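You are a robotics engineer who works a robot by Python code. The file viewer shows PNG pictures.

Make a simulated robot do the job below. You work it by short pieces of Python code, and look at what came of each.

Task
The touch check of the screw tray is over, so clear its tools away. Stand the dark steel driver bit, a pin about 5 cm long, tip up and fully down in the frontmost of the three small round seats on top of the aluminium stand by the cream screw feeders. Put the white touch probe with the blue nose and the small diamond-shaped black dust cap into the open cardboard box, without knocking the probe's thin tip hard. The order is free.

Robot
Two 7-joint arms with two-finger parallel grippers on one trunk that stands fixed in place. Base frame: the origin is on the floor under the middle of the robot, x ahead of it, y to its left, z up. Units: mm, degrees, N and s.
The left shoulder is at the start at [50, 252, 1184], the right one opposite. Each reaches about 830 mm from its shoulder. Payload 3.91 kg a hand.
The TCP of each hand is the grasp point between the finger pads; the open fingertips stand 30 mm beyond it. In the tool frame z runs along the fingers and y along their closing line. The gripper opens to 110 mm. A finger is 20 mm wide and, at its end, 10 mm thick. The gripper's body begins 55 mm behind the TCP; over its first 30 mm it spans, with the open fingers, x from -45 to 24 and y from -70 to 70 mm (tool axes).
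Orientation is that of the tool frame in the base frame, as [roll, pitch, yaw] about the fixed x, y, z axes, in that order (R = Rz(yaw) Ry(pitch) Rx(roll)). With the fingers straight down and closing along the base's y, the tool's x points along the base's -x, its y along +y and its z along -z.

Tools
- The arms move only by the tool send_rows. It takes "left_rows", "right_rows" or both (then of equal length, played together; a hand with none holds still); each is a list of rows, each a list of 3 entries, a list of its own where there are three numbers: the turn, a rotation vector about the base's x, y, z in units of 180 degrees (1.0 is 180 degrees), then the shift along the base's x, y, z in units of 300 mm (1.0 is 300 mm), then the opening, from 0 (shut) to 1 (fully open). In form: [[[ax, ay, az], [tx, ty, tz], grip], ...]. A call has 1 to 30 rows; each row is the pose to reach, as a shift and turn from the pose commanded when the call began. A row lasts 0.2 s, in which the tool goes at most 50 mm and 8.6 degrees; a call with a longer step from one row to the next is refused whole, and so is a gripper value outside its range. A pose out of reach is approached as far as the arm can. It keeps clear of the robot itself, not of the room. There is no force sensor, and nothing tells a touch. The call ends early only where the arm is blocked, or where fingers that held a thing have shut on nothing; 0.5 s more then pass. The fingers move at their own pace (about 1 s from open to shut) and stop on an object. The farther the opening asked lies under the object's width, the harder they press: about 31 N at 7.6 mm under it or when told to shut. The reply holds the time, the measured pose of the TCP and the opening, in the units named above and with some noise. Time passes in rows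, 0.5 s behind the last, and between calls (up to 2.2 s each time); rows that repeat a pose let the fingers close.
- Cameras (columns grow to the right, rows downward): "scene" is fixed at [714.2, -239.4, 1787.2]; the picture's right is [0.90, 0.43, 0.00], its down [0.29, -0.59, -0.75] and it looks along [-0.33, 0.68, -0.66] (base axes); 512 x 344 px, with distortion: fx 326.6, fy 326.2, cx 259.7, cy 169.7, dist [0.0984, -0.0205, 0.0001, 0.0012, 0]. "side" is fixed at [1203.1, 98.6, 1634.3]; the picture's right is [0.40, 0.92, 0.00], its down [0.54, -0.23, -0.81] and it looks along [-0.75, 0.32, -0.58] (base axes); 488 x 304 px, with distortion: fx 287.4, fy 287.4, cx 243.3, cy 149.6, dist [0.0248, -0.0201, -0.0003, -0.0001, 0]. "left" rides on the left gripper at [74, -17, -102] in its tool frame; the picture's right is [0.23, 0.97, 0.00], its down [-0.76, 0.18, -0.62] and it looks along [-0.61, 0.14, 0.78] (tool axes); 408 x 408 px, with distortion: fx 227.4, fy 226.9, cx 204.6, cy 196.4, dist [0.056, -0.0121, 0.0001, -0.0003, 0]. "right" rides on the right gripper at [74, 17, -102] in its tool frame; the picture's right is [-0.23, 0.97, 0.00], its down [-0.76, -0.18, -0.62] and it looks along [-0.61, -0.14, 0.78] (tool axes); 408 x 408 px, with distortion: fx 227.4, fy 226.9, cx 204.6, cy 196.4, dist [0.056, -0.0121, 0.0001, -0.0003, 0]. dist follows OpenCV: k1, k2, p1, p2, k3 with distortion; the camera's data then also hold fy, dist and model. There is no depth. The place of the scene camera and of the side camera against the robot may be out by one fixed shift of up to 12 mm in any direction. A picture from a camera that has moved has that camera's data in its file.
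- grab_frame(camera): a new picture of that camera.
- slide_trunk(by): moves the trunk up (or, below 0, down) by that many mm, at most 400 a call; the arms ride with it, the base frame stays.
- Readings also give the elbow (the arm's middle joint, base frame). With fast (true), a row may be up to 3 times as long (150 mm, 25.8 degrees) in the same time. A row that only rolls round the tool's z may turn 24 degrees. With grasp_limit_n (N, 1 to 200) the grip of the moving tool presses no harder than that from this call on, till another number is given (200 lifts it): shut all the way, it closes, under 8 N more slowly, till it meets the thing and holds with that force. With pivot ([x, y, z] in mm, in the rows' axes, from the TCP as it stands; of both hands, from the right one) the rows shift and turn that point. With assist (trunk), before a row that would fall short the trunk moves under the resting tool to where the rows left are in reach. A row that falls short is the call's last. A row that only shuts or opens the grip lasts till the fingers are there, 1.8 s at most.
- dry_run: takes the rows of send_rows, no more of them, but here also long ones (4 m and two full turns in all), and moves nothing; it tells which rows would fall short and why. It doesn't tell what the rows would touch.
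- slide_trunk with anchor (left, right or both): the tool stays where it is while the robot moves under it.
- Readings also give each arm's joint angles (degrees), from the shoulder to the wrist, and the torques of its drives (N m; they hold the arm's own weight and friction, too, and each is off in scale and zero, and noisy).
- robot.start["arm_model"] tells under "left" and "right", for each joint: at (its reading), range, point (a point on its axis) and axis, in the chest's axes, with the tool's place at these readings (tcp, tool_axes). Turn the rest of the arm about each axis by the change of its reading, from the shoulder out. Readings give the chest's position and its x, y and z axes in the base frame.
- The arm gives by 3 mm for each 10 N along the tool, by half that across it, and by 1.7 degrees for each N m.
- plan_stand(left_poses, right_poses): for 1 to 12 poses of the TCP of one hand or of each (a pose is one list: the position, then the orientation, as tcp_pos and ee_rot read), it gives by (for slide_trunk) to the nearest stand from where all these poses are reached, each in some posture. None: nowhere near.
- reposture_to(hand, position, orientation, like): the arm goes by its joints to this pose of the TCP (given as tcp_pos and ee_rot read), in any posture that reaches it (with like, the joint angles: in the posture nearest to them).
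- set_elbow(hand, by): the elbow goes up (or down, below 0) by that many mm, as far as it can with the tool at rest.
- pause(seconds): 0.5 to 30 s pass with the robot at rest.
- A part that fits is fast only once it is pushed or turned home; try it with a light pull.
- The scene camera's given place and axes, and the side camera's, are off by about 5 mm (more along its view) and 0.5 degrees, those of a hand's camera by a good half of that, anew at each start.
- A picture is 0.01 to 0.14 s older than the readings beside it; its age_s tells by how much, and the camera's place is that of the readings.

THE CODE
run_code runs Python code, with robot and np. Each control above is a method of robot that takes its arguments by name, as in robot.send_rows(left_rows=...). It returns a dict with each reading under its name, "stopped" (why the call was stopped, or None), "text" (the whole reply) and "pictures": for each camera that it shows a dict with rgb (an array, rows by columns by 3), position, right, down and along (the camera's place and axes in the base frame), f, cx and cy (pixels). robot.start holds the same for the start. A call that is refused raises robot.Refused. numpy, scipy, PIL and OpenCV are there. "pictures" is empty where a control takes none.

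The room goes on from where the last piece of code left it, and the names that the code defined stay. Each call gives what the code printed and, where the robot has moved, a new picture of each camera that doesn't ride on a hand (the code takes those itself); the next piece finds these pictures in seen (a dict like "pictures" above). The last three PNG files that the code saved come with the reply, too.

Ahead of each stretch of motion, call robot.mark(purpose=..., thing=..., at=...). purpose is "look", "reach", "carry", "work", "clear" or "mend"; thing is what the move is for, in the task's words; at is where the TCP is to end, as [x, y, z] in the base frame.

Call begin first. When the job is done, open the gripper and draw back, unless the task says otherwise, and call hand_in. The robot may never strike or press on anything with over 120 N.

Request:
begin()

```text
The code runs in /workdir/runs/start0.
time: 0.0
left_tcp_pos: [264.5, 341.0, 1356.9]
left_ee_rot: [-179.9, 0.2, -179.9]
left_width: 110.2
left_joint angles: [30.4, 128.4, 36.7, 106.9, -35.0, 112.4, -140.8]
left_joint torques: [5.17, 9.1, 3.38, -3.75, -0.03, -0.06, -0.04]
left_elbow: [41.5, 501.8, 1407.0]
right_tcp_pos: [295.2, 47.1, 1318.9]
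right_ee_rot: [180.0, 0.0, -179.9]
right_width: 109.9
right_joint angles: [142.1, -0.2, -62.1, 87.3, -57.5, 115.2, -77.4]
right_joint torques: [13.39, 4.54, 5.68, -1.54, 0.09, 0.06, 0.01]
right_elbow: [330.0, -223.4, 1364.7]
trunk travel left (down, up): [-443.0, 71.0]
chest position: [32.3, 0.1, 1191.9]
chest axes: [[0.9293, 0.0004, -0.3694], [-0.0004, 1.0, 0.0], [0.3694, 0.0001, 0.9293]]
at 0 s; pictures: scene, side
```

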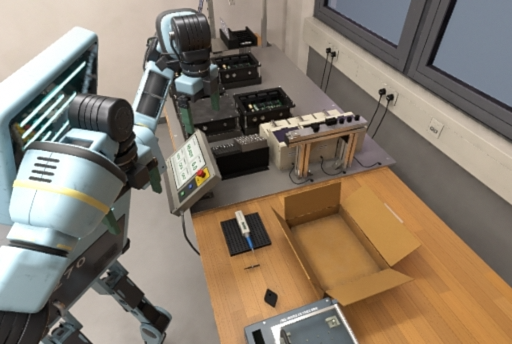

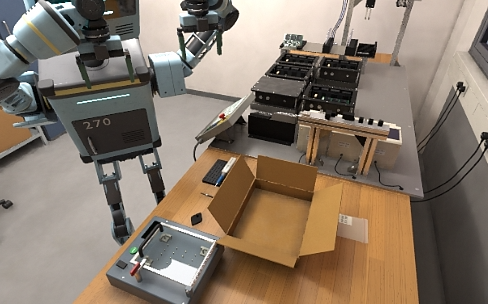

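```python
import cv2, json
from PIL import Image
print(robot.start.keys())
print(robot.start['arm_model'])
P={}
for c in ['scene','side','left','right']:
    r=robot.grab_frame(camera=c)
    P[c]=r['pictures'][c]
    print({k:v for k,v in P[c].items() if k!='rgb'})
def save(p,name,box=None,s=3):
    im=p['rgb']
    if box: im=im[box[1]:box[3],box[0]:box[2]]
    im=cv2.resize(np.ascontiguousarray(im),None,fx=s,fy=s,interpolation=cv2.INTER_CUBIC)
    Image.fromarray(im).save(name)
save(P['scene'],'scene.png');save(P['side'],'side.png')
Image.fromarray(cv2.resize(np.hstack([P['left']['rgb'],P['right']['rgb']]),None,fx=2,fy=2,interpolation=cv2.INTER_CUBIC)).save('h.png')
```

```text
dict_keys(['stopped', 'text', 'time', 'left_tcp_pos', 'left_ee_rot', 'left_width', 'left_joint angles', 'left_joint torques', 'left_elbow', 'right_tcp_pos', 'right_ee_rot', 'right_width', 'right_joint angles', 'right_joint torques', 'right_elbow', 'trunk travel left (down, up)', 'chest position', 'chest axes', 'pictures', 'arm_model'])
{'left': {'at': [30.45, 128.36, 36.75, 106.89, -34.99, 112.36, -140.82], 'range': [[-66.0, 170.0], [-23.0, 147.0], [-147.0, 147.0], [2.0, 144.0], [-164.0, 164.0], [-115.0, 115.0], [-172.0, 172.0]], 'point': [[20.0, 182.0, 0.0], [20.0, 252.0, 0.0], [-11.4, 330.3, 53.4], [-71.1, 501.8, 202.4], [-24.6, 463.8, 285.8], [85.1, 342.0, 415.3], [105.5, 341.9, 364.2]], 'axis': [[0.0, -1.0, 0.0], [0.8621, 0.0, 0.5067], [0.3145, -0.7841, -0.535], [0.8342, 0.4973, -0.2385], [-0.5249, 0.5831, -0.6201], [0.5863, 0.7758, 0.2332], [-0.371, 0.0012, 0.9286]], 'slides': [False, False, False, False, False, False, False], 'tcp': [155.6, 341.7, 238.9], 'tool_axes': [[-0.9286, -0.001, -0.371], [-0.0005, 1.0, -0.0015], [0.371, -0.0012, -0.9286]]}, 'right': {'at': [142.07, -0.24, -62.13, 87.27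, -57.54, 115.16, -77.38], 'range': [[-66.0, 170.0], [-23.0, 147.0], [-147.0, 147.0], [2.0, 144.0], [-164.0, 164.0], [-115.0, 115.0], [-172.0, 172.0]], 'point': [[20.0, -182.0, 0.0], [20.0, -252.0, 0.0], [81.4, -251.6, 78.8], [213.4, -224.1, 271.0], [198.8, -138.4, 325.9], [127.5, 46.1, 393.1], [147.9, 46.1, 342.0]], 'axis': [[0.0, -1.0, 0.0], [0.7888, 0.0, -0.6147], [0.6146, 0.0042, 0.7888], [-0.6961, -0.4675, 0.5449], [-0.3413, 0.8832, 0.3217], [-0.9065, -0.2189, -0.3609], [0.3699, -0.0001, -0.9291]], 'slides': [False, False, False, False, False, False, False], 'tcp': [197.8, 46.1, 216.6], 'tool_axes': [[-0.9291, -0.0005, -0.3699], [-0.0005, 1.0, -0.0002], [0.3699, -0.0001, -0.9291]]}}
{'position': array([ 714.2, -239.4, 1787.2]), 'right': array([0.9007, 0.4344, 0.    ]), 'down': array([ 0.2857, -0.5924, -0.7533]), 'along': array([-0.3272,  0.6785, -0.6577]), 'f': 326.6, 'cx': 259.7, 'cy': 169.7, 'fy': 326.2, 'dist': array([ 0.0984, -0.0205,  0.0001,  0.0012,  0.    ]), 'model': 'radial', 'age_s': 0.081}
{'position': array([1203.1,   98.6, 1634.3]), 'right': array([0.3965, 0.918 , 0.    ]), 'down': array([ 0.5351, -0.2311, -0.8126]), 'along': array([-0.7459,  0.3222, -0.5829]), 'f': 287.4, 'cx': 243.3, 'cy': 149.6, 'fy': 287.4, 'dist': array([ 0.0248, -0.0201, -0.0003, -0.0001,  0.    ]), 'model': 'radial', 'age_s': 0.075}
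{'position': array([ 191.6,  325.4, 1458.5]), 'right': array([-0.2295,  0.9733, -0.0031]), 'down': array([0.7593, 0.181 , 0.6251]), 'along': array([ 0.609 ,  0.1411, -0.7806]), 'f': 227.4, 'cx': 204.6, 'cy': 196.4, 'fy': 226.9, 'dist': array([ 0.056 , -0.0121,  0.0001, -0.0003,  0.    ]), 'model': 'radial', 'age_s': 0.069}
{'position': array([ 220.8,   62.5, 1422.6]), 'right': array([2.261e-01, 9.742e-01, 9.000e-04]), 'down': array([ 0.7622, -0.1775,  0.6226]), 'along': array([ 0.6066, -0.1401, -0.7825]), 'f': 227.4, 'cx': 204.6, 'cy': 196.4, 'fy': 226.9, 'dist': array([ 0.056 , -0.0121,  0.0001, -0.0003,  0.    ]), 'model': 'radial', 'age_s': 0.078}
at 0 s; pictures: scene.png, side.png, h.png
```

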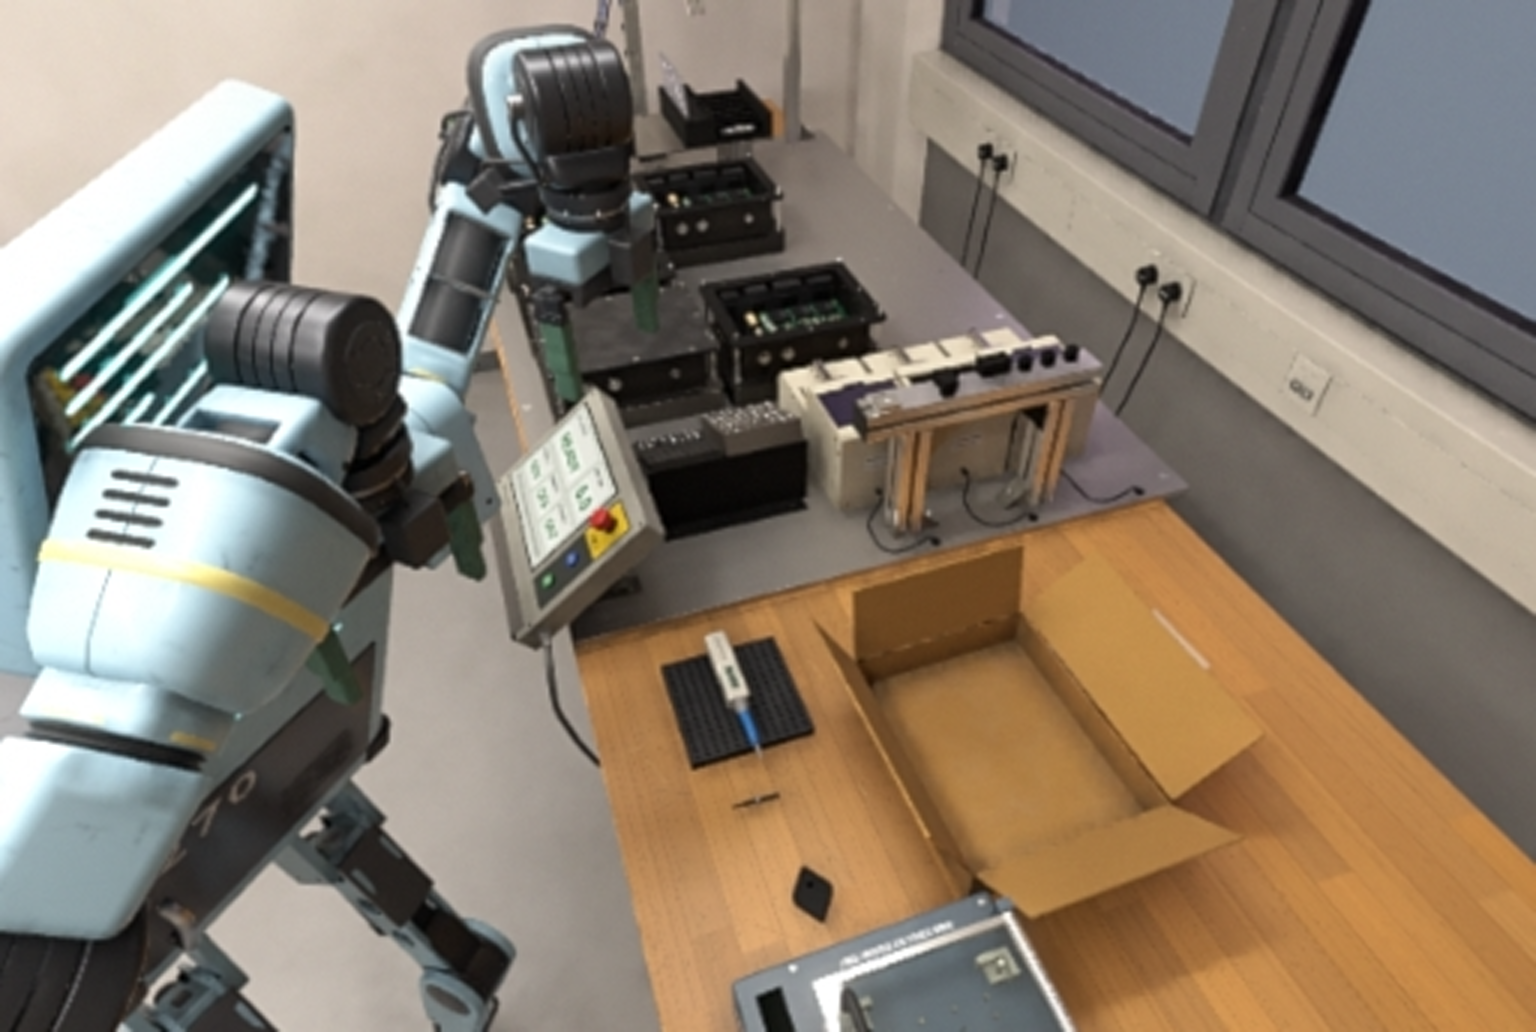

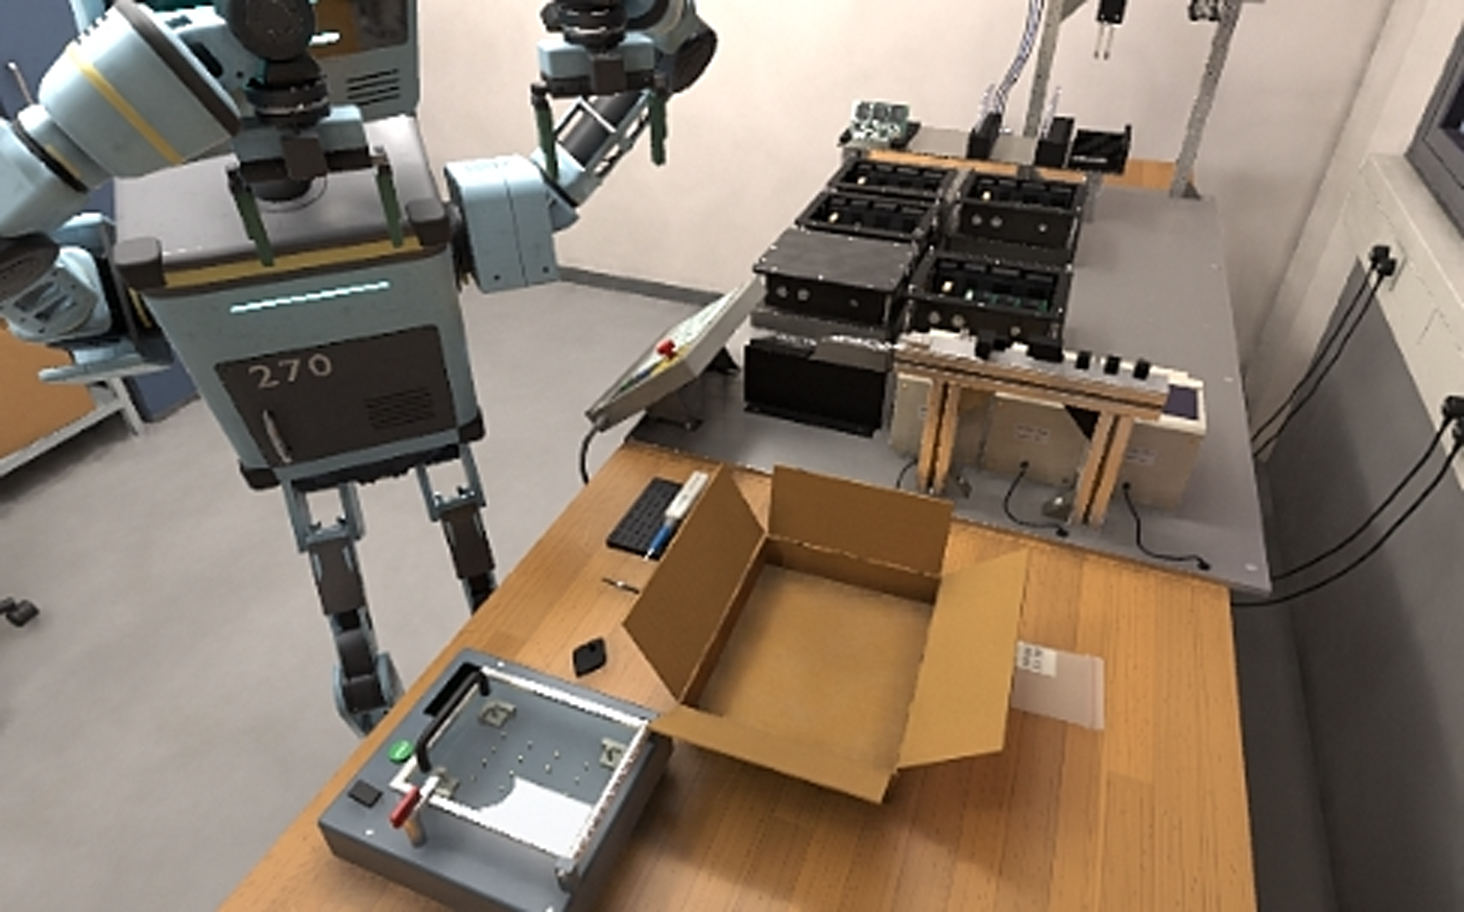

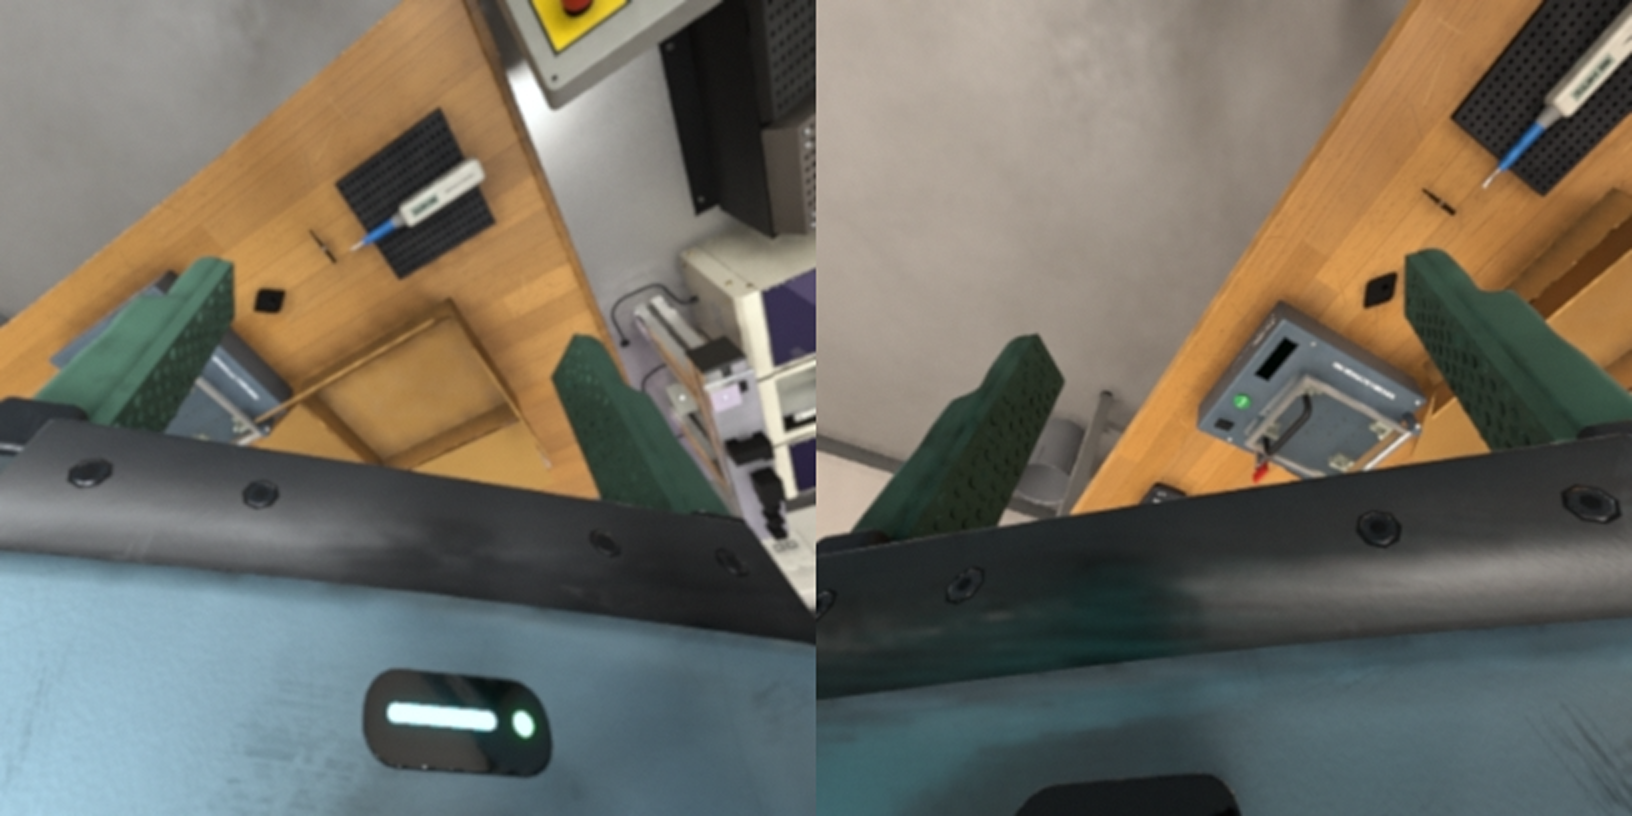

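```python
def grab(c,n=6):
    ims=[];ps=[]
    for i in range(n):
        p=robot.grab_frame(camera=c)['pictures'][c]; ims.append(p['rgb'].astype(float)); ps.append(p)
    q=dict(ps[0]); q['rgb']=np.clip(np.mean(ims,0)+.5,0,255).astype(np.uint8)
    for k in ['position','right','down','along']: q[k]=np.mean([p[k] for p in ps],0)
    return q
def KD(p): return np.array([[p['f'],0,p['cx']],[0,p['fy'],p['cy']],[0,0,1.]]),np.array(p['dist'],float)
def Rc(p):
    M=np.array([p['right'],p['down'],p['along']]).T
    u,s,vt=np.linalg.svd(M); return u@vt
def ray(p,uv):
    K,D=KD(p); x=cv2.undistortPoints(np.array([[uv]],float),K,D)[0,0]
    d=Rc(p)@np.array([x[0],x[1],1]); return np.array(p['position'],float),d/np.linalg.norm(d)
def proj(p,X):
    K,D=KD(p); X=np.atleast_2d(X).astype(float); Xc=(X-p['position'])@Rc(p)
    return cv2.projectPoints(Xc,np.zeros(3),np.zeros(3),K,D)[0][:,0]
def tri(*obs):
    A=np.zeros((3,3));b=np.zeros(3);rs=[ray(p,uv) for p,uv in obs]
    for o,d in rs:
        M=np.eye(3)-np.outer(d,d);A+=M;b+=M@o
    X=np.linalg.solve(A,b)
    return X.round(1),[round(float(np.linalg.norm(np.cross(X-o,d))),1) for o,d in rs]
def onz(p,uv,z):
    o,d=ray(p,uv); return (o+d*(z-o[2])/d[2]).round(1)
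def zoom(p,box,s=8,gamma=1.0,step=10,pts=None):
    im=p['rgb'][box[1]:box[3],box[0]:box[2]]
    im=(255*(im/255.)**gamma).astype(np.uint8)
    im=cv2.resize(np.ascontiguousarray(im),None,fx=s,fy=s,interpolation=cv2.INTER_CUBIC)
    for u in range((box[0]//step+1)*step,box[2],step):
        x=int((u-box[0]+.5)*s); cv2.line(im,(x,0),(x,8),(255,0,0),1); cv2.putText(im,str(u),(x-12,20),0,.4,(255,0,0),1)
    for v in range((box[1]//step+1)*step,box[3],step):
        y=int((v-box[1]+.5)*s); cv2.line(im,(0,y),(8,y),(255,0,0),1); cv2.putText(im,str(v),(10,y+4),0,.4,(255,0,0),1)
    if pts is not None:
        for u,v in pts: cv2.circle(im,(int((u-box[0]+.5)*s),int((v-box[1]+.5)*s)),2,(0,255,0),-1)
    return im
def sv(im,name): Image.fromarray(im).save(name)
P={c:grab(c,10) for c in ['scene','side','left','right']}
P0=P
sv(zoom(P['scene'],(270,100,380,180),12),'a.png')
sv(zoom(P['side'],(290,100,400,180),12),'b.png')
sv(zoom(P['left'],(300,140,408,290),8),'c.png')
```

```text
at 0 s; pictures: a.png, b.png, c.png
```

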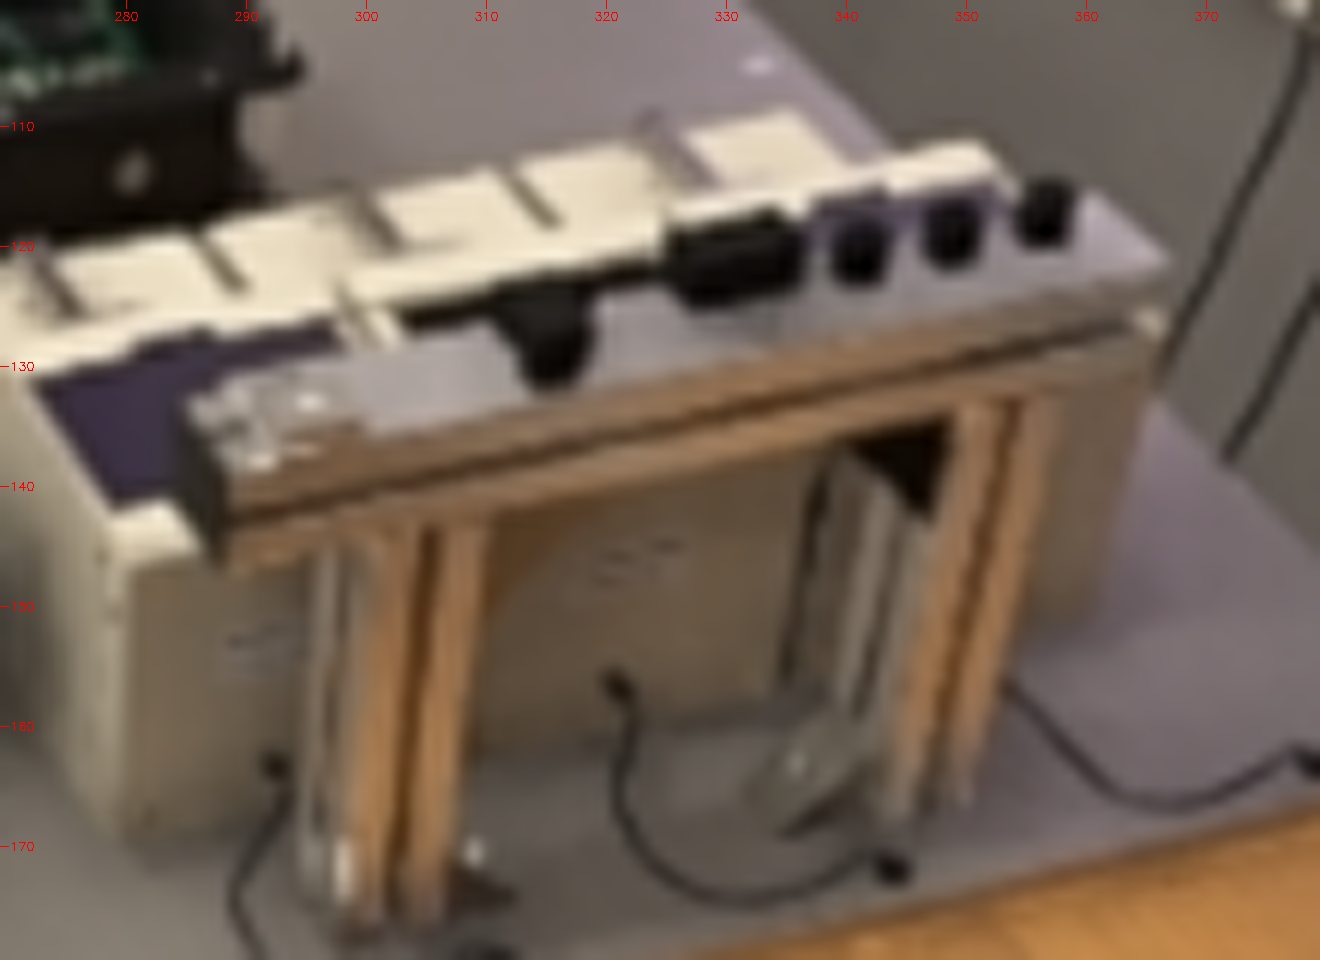

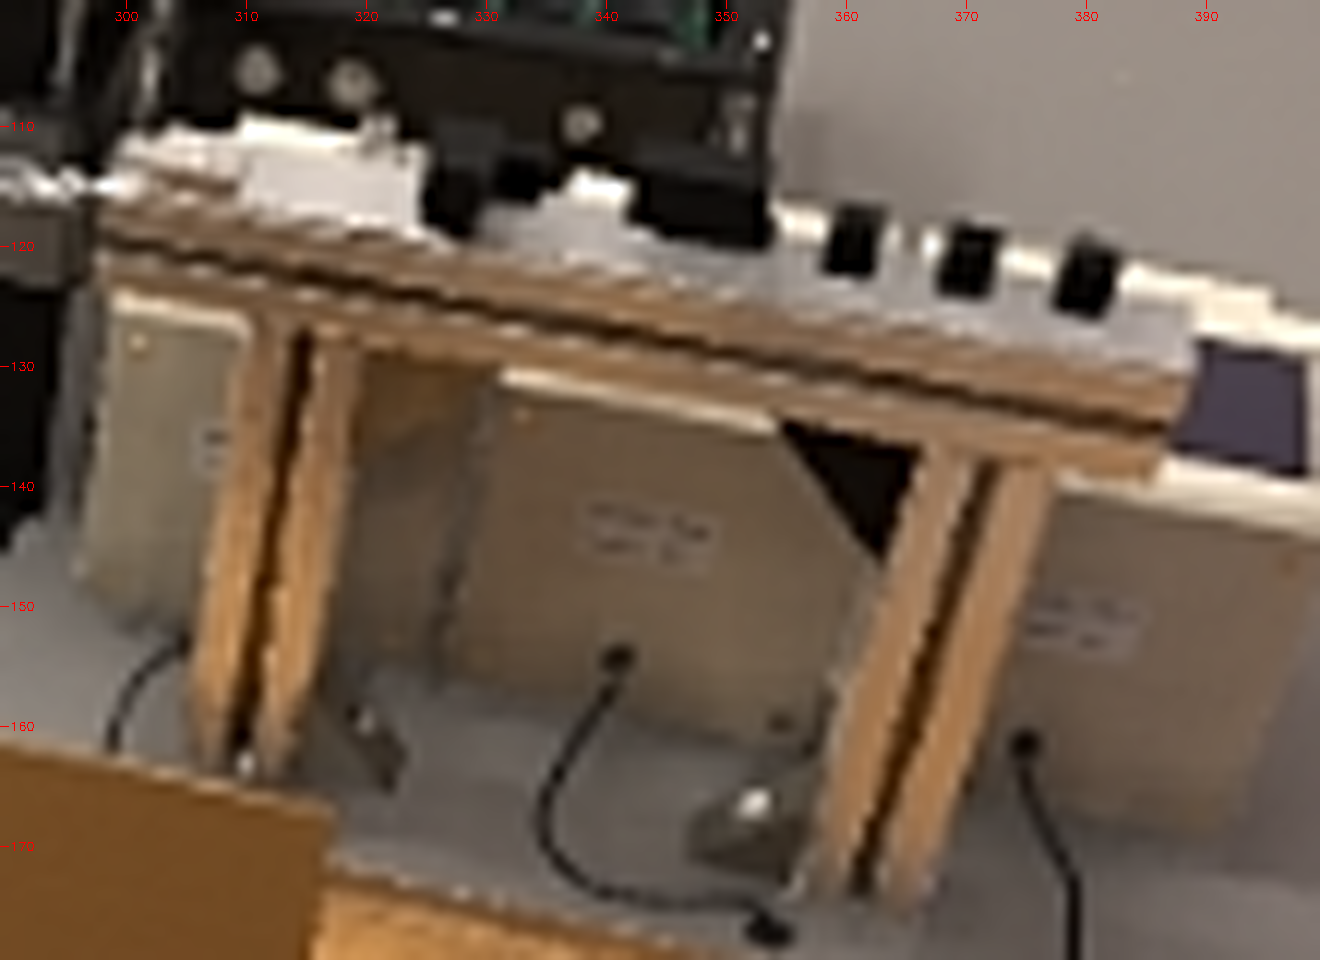

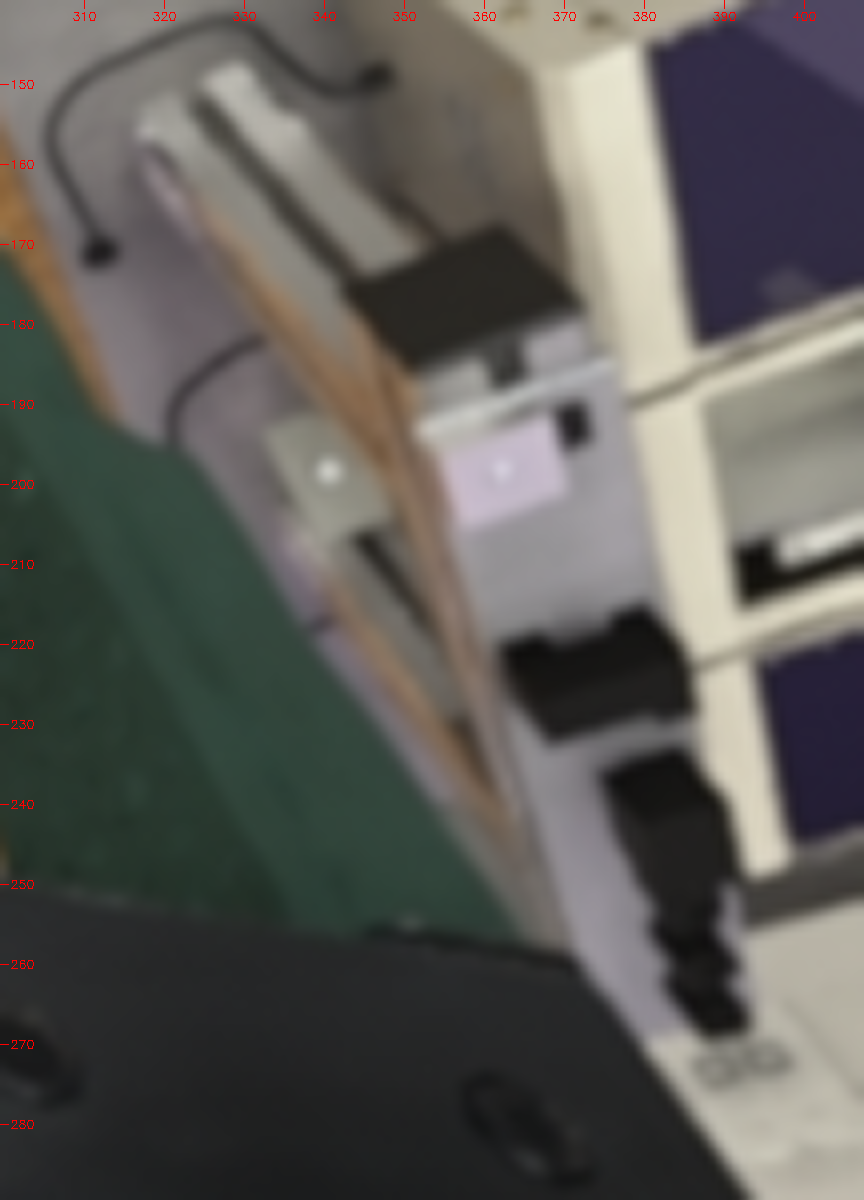

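```python
sv(np.hstack([zoom(P['scene'],(210,200,290,315),8),zoom(P['side'],(175,135,255,250),8)]),'a.png')
sv(zoom(P['left'],(115,45,255,165),9),'b.png')
sv(zoom(P['right'],(268,0,408,160),8),'c.png')
for a,b in [((341.2,118.3),(361.2,117.3)),((349,116.8),(370.8,119)),((356.7,115.5),(380.7,120.7))]:
    print(tri((P['scene'],a),(P['side'],b)))
```

```text
(array([ 528.3,  855.8, 1116.6]), [2.3, 2.3])
(array([ 551.9,  878.3, 1116.6]), [2.3, 2.3])
(array([ 575.5,  901.1, 1116.3]), [2.8, 2.8])
at 0 s; pictures: a.png, b.png, c.png
```

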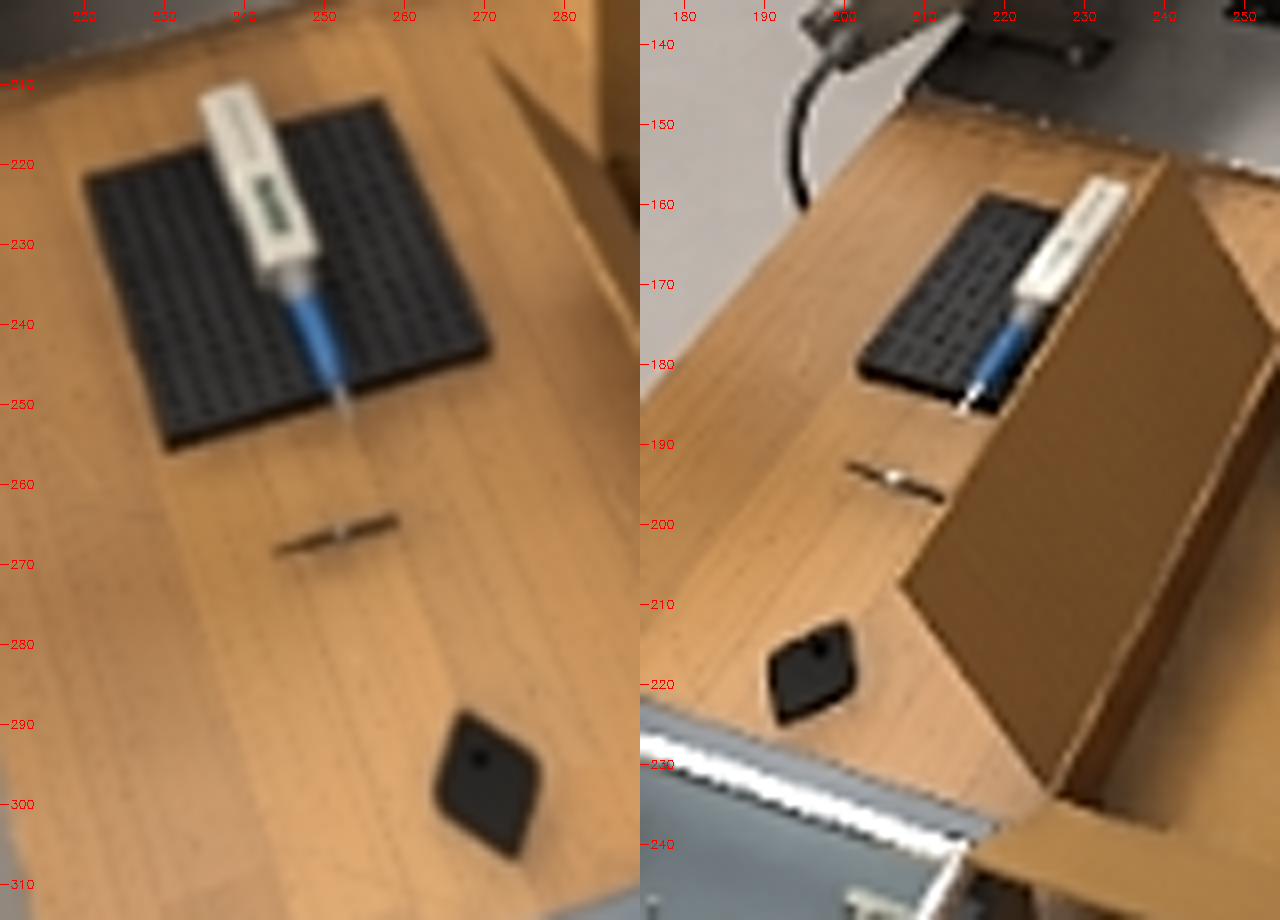

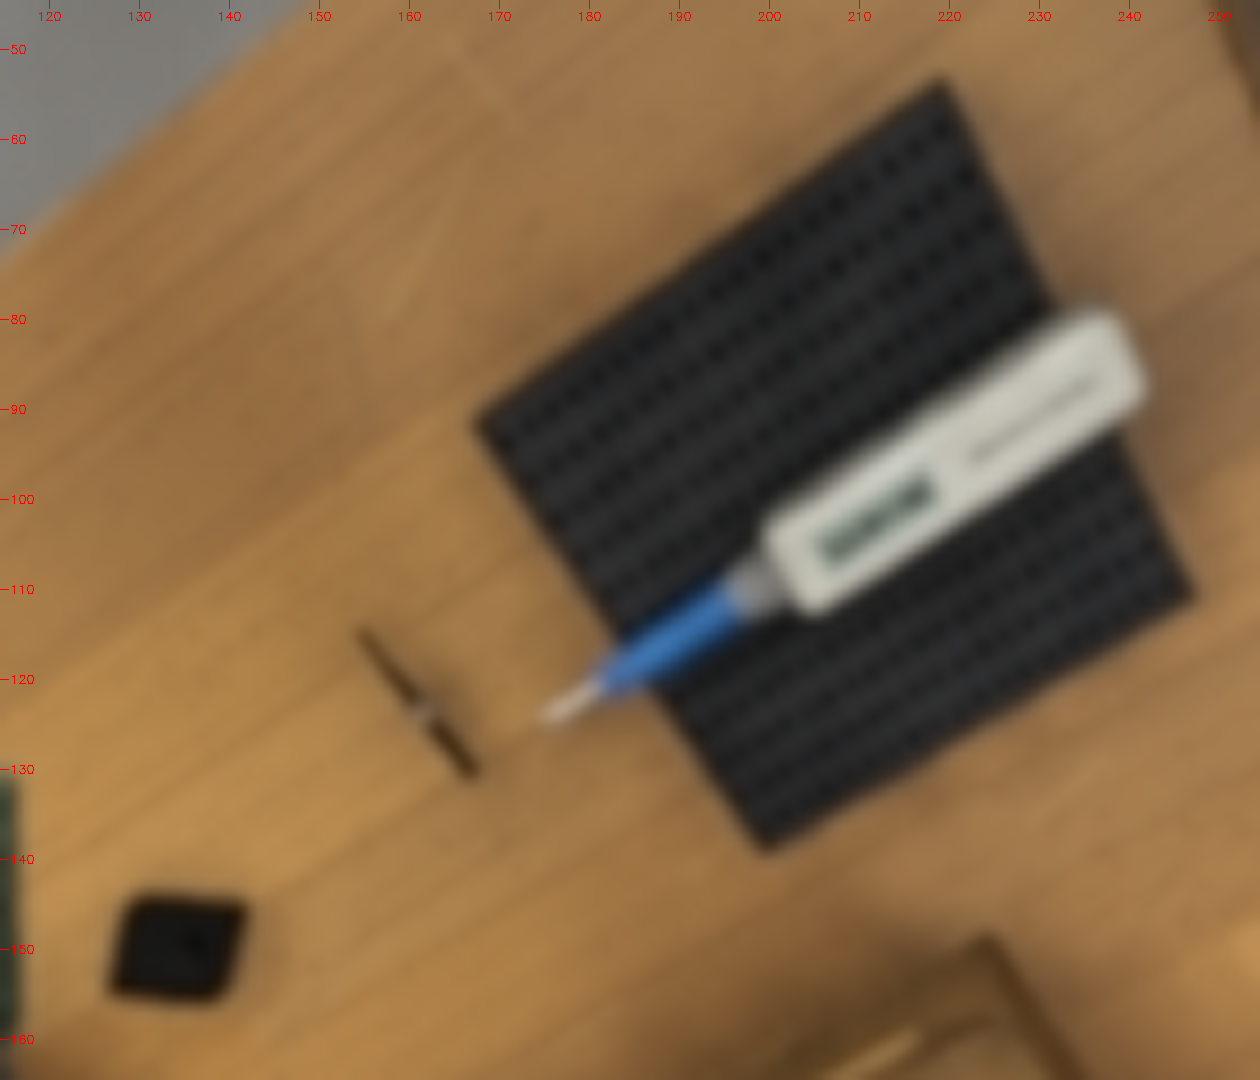

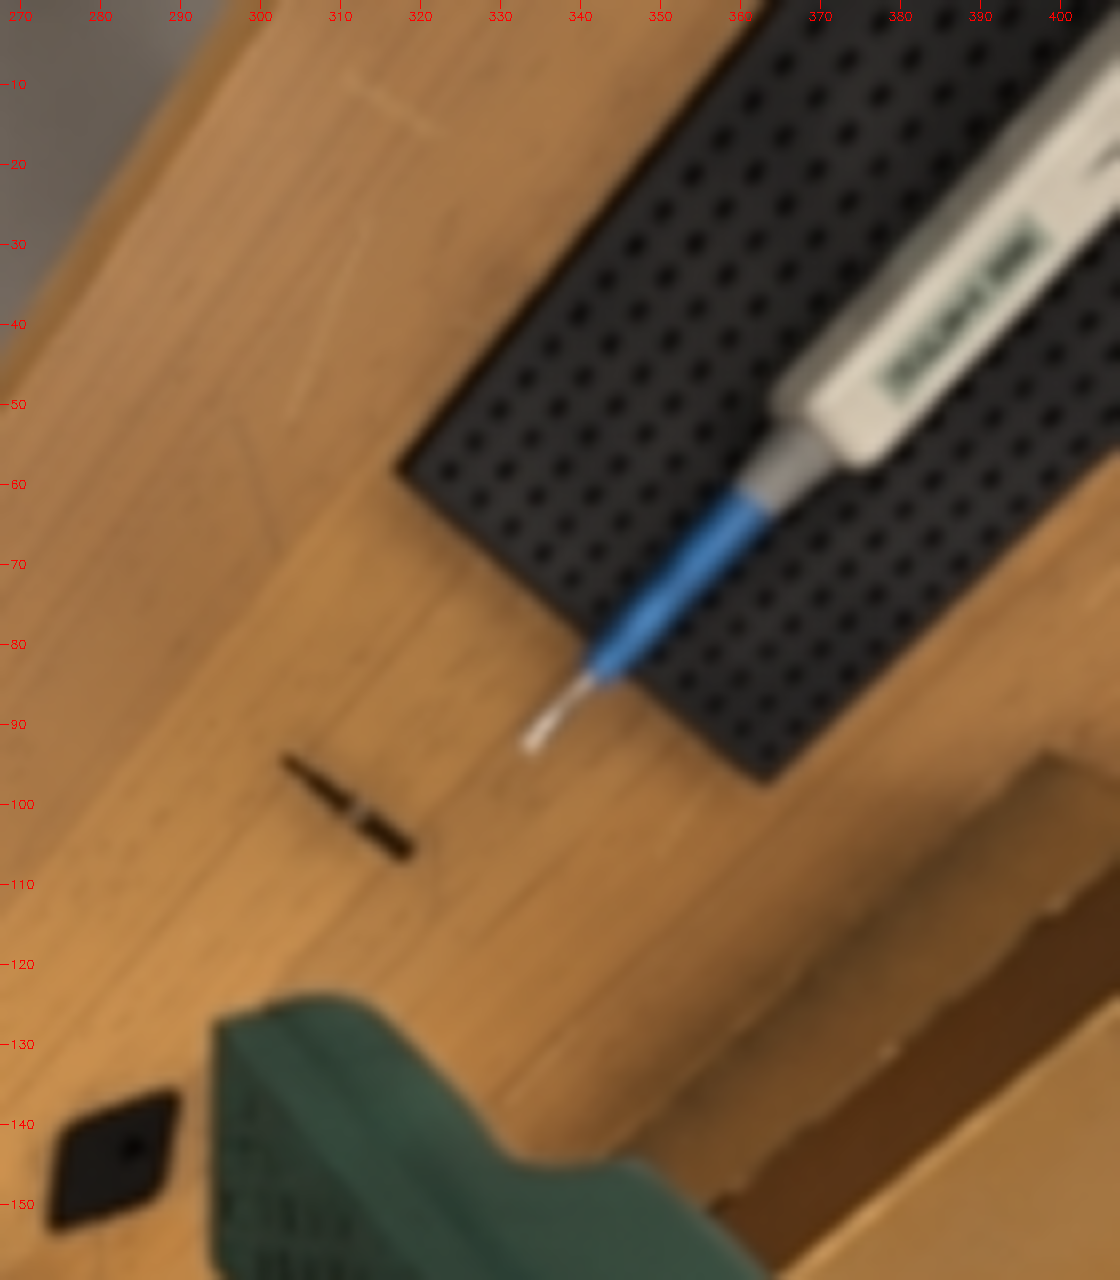

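```python
F={
'bit_tip':dict(scene=(243.8,268.6),side=(200,192.6),left=(154.2,114.5),right=(302.6,94.2)),
'bit_mid':dict(scene=(251.8,266.3),side=(206.2,194.4),left=(161.4,123.7),right=(312.1,101.2)),
'bit_end':dict(scene=(259.3,264.4),left=(167.4,131),right=(318.8,106.4)),
'ptip':dict(scene=(253.2,251.5),side=(214.4,186),left=(174.8,124.6),right=(333.2,93.4)),
'pblue':dict(scene=(251.6,247.2),side=(216.8,182),left=(181,121),right=(342,83.7)),
'pgrey':dict(scene=(246.8,236),side=(222,174.6),left=(196,111.3),right=(362,62)),
'tr1':dict(scene=(230.3,254.6),side=(201.6,180.2),left=(167,91.5),right=(317.5,58.3)),
'tr2':dict(scene=(271,242.5),left=(199.6,139.8),right=(363.2,98)),
'tr3':dict(scene=(257.4,211.6),left=(247.6,111)),
'tr4':dict(scene=(219.7,221.4),side=(217.5,158.4),left=(219.3,52.6)),
'cap1':dict(scene=(267.4,287.8),side=(200.2,211.8),left=(142.3,145),right=(290,135.4)),
'cap2':dict(scene=(274.2,306.5),side=(191.8,225),left=(126.2,155.2),right=(273.6,153.7)),
'caph':dict(scene=(269.5,294.3),side=(197,215.7),left=(136.3,149.3),right=(284,143)),
}
for k,v in F.items():
    print(k,tri(*[(P[c],uv) for c,uv in v.items()]), tri(*[(P[c],v[c]) for c in ['left','right']]) if 'right' in v else '', tri(*[(P[c],v[c]) for c in ['scene','side']]) if 'side' in v else '')
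```

```text
bit_tip (array([417. , 252.1, 871.6]), [5.2, 8.3, 7.0, 8.2]) (array([414.2, 245.2, 873.3]), [3.4, 3.4]) (array([418. , 259.2, 870.9]), [1.6, 1.6])
bit_mid (array([436.5, 271.6, 872.1]), [3.7, 7.2, 6.1, 6.1]) (array([433.2, 265.8, 875.6]), [2.7, 2.7]) (array([437.1, 277.5, 871.2]), [1.8, 1.8])
bit_end (array([453.4, 286.1, 870.4]), [6.5, 3.1, 5.4]) (array([450.7, 283.1, 871.6]), [2.9, 2.9]) 
ptip (array([423.4, 308.2, 890.8]), [5.3, 8.0, 7.6, 6.8]) (array([419.8, 300.7, 894.8]), [2.5, 2.5]) (array([422.8, 316.3, 888.6]), [0.6, 0.6])
pblue (array([409.3, 322.4, 891.7]), [4.5, 8.8, 8.0, 7.5]) (array([404.4, 314.3, 898.5]), [3.7, 3.7]) (array([410.7, 329. , 891.9]), [2.7, 2.7])
pgrey (array([376.6, 354.3, 892.5]), [3.9, 9.6, 8.4, 7.6]) (array([372.8, 345.6, 898.6]), [3.7, 3.7]) (array([375.3, 363. , 889.9]), [2.3, 2.3])
tr1 (array([353.9, 277.3, 873. ]), [5.3, 8.3, 7.4, 8.8]) (array([350.9, 270.2, 876.3]), [4.4, 4.4]) (array([354.9, 284.5, 872.4]), [1.6, 1.6])
tr2 (array([454.9, 375.1, 876.9]), [5.4, 3.4, 4.5]) (array([451. , 371.3, 881.5]), [2.5, 2.5]) 
tr3 (array([355.7, 474.9, 882.1]), [4.9, 4.9])  
tr4 (array([255.5, 379. , 881.9]), [2.4, 7.6, 9.6])  (array([254. , 385.8, 878.3]), [2.4, 2.4])
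cap1 (array([510. , 226.3, 871.5]), [5.4, 7.7, 5.7, 8.2]) (array([509. , 220.2, 869. ]), [2.8, 2.8]) (array([512. , 232.5, 872.7]), [1.6, 1.6])
cap2 (array([552.4, 184.1, 871.4]), [4.6, 8.2, 6.1, 7.8]) (array([551.3, 177.7, 870.2]), [2.9, 2.9]) (array([552.1, 191.6, 868. ]), [1.1, 1.1])
caph (array([525.2, 210.6, 874.5]), [4.0, 7.9, 4.9, 7.7]) (array([525.7, 204.9, 870.5]), [2.7, 2.7]) (array([525.9, 216.9, 873.7]), [2.1, 2.1])
at 0 s; pictures: none, as the robot has not moved
```

```python
def s3(x,y): return ((x+.5)/3-.5,(y+.5)/3-.5)
G={
'flapF_far':((817,620),(722,463)),
'rimFL':((860,660),(768,535)),
'flapL_a':((853,592),(775,465)),
'flapL_b':((1023,546),(953,502)),
'rimBL':((1021,610),(942,576)),
'flapB_a':((1095,553),(1029,548)),
'flapB_b':((1265,735),(1003,750)),
'rimBR':((1173,801),(895,768)),
'flapR_a':((1243,838),(882,802)),
'flapR_b':((1033,917),(648,727)),
'rimFR':((975,876),(680,704)),
'hmi_estop':((602,520),(667,347)),
'hmi_low':((520,645),(590,417)),
'hmi_top':((597,388),(755,280)),
'standF':((866,412),(897,346)),
'standB':((1101,365),(1168,392)),
}
U=np.array([1,1,0])/2**.5; V=np.array([-1,1,0])/2**.5; Z=np.array([0,0,1.])
def uv(X): return np.array([X@U,X@V,X[2]]).round(1)
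def W(u,v,z): return u*U+v*V+z*Z
for k,(a,b) in G.items():
    X,e=tri((P['scene'],s3(*a)),(P['side'],s3(*b))); print(k,X,e,'uv',uv(X-np.array([2,10,0])))
for k,v in F.items():
    if 'right' in v: print(k,uv(tri(*[(P[c],v[c]) for c in ['left','right']])[0]))
sv(zoom(P['left'],(0,115,140,235),8,.7),'a.png')
sv(zoom(P['left'],(260,155,380,265),8,.7),'b.png')
sv(np.hstack([zoom(P['scene'],(135,0,235,145),7,.7),zoom(P['side'],(150,0,250,145),7,.7)]),'c.png')
```

```text
flapF_far [ 442.8  413.5 1021.2] [3.4, 3.4] uv [ 597.   -26.4 1021.2]
rimFL [477.6 461.3 921.1] [1.7, 1.7] uv [655.4 -17.2 921.1]
flapL_a [ 458.1  476.8 1010.7] [2.8, 2.8] uv [ 652.6    7.6 1010.7]
flapL_b [ 605.8  628.5 1013.6] [3.7, 3.7] uv [ 864.3   10.4 1013.6]
rimBL [620.7 621.2 917.1] [1.3, 1.3] uv [869.7  -5.3 917.1]
flapB_a [680.5 681.  987.8] [3.1, 3.1] uv [954.2  -5.3 987.8]
flapB_b [878.6 493.1 988.2] [1.8, 1.8] uv [ 961.5 -278.2  988.2]
rimBR [821.  429.8 922. ] [1.1, 1.1] uv [ 876.  -282.3  922. ]
flapR_a [873.9 376.6 977.4] [1.3, 1.3] uv [ 875.8 -357.3  977.4]
flapR_b [727.2 221.9 977.2] [1.5, 1.5] uv [ 662.6 -363.   977.2]
rimFR [670.3 271.4 916.2] [2.2, 2.2] uv [ 657.4 -287.7  916.2]
hmi_estop [ 149.2  450.2 1020.4] [4.0, 4.0] uv [ 415.4  207.2 1020.4]
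hmi_low [ 90.1 337.1 890. ] [6.1, 6.1] uv [293.6 169.  890. ]
hmi_top [   3.   660.6 1030.3] [0.4, 0.4] uv [ 460.8  459.3 1030.3]
standF [ 383.6  686.5 1092.4] [0.2, 0.2] uv [ 748.2  208.5 1092.4]
standB [ 615.5  906.5 1097.7] [2.6, 2.6] uv [1067.7  200.1 1097.7]
bit_tip [ 466.3 -119.5  873.3]
bit_mid [ 494.3 -118.4  875.6]
bit_end [ 518.9 -118.5  871.6]
ptip [509.5 -84.2 894.8]
pblue [508.2 -63.7 898.5]
pgrey [508.  -19.2 898.6]
tr1 [439.2 -57.1 876.3]
tr2 [581.5 -56.4 881.5]
cap1 [ 515.6 -204.2  869. ]
cap2 [ 515.5 -264.2  870.2]
caph [ 516.6 -226.8  870.5]
at 0 s; pictures: a.png, b.png, c.png
```

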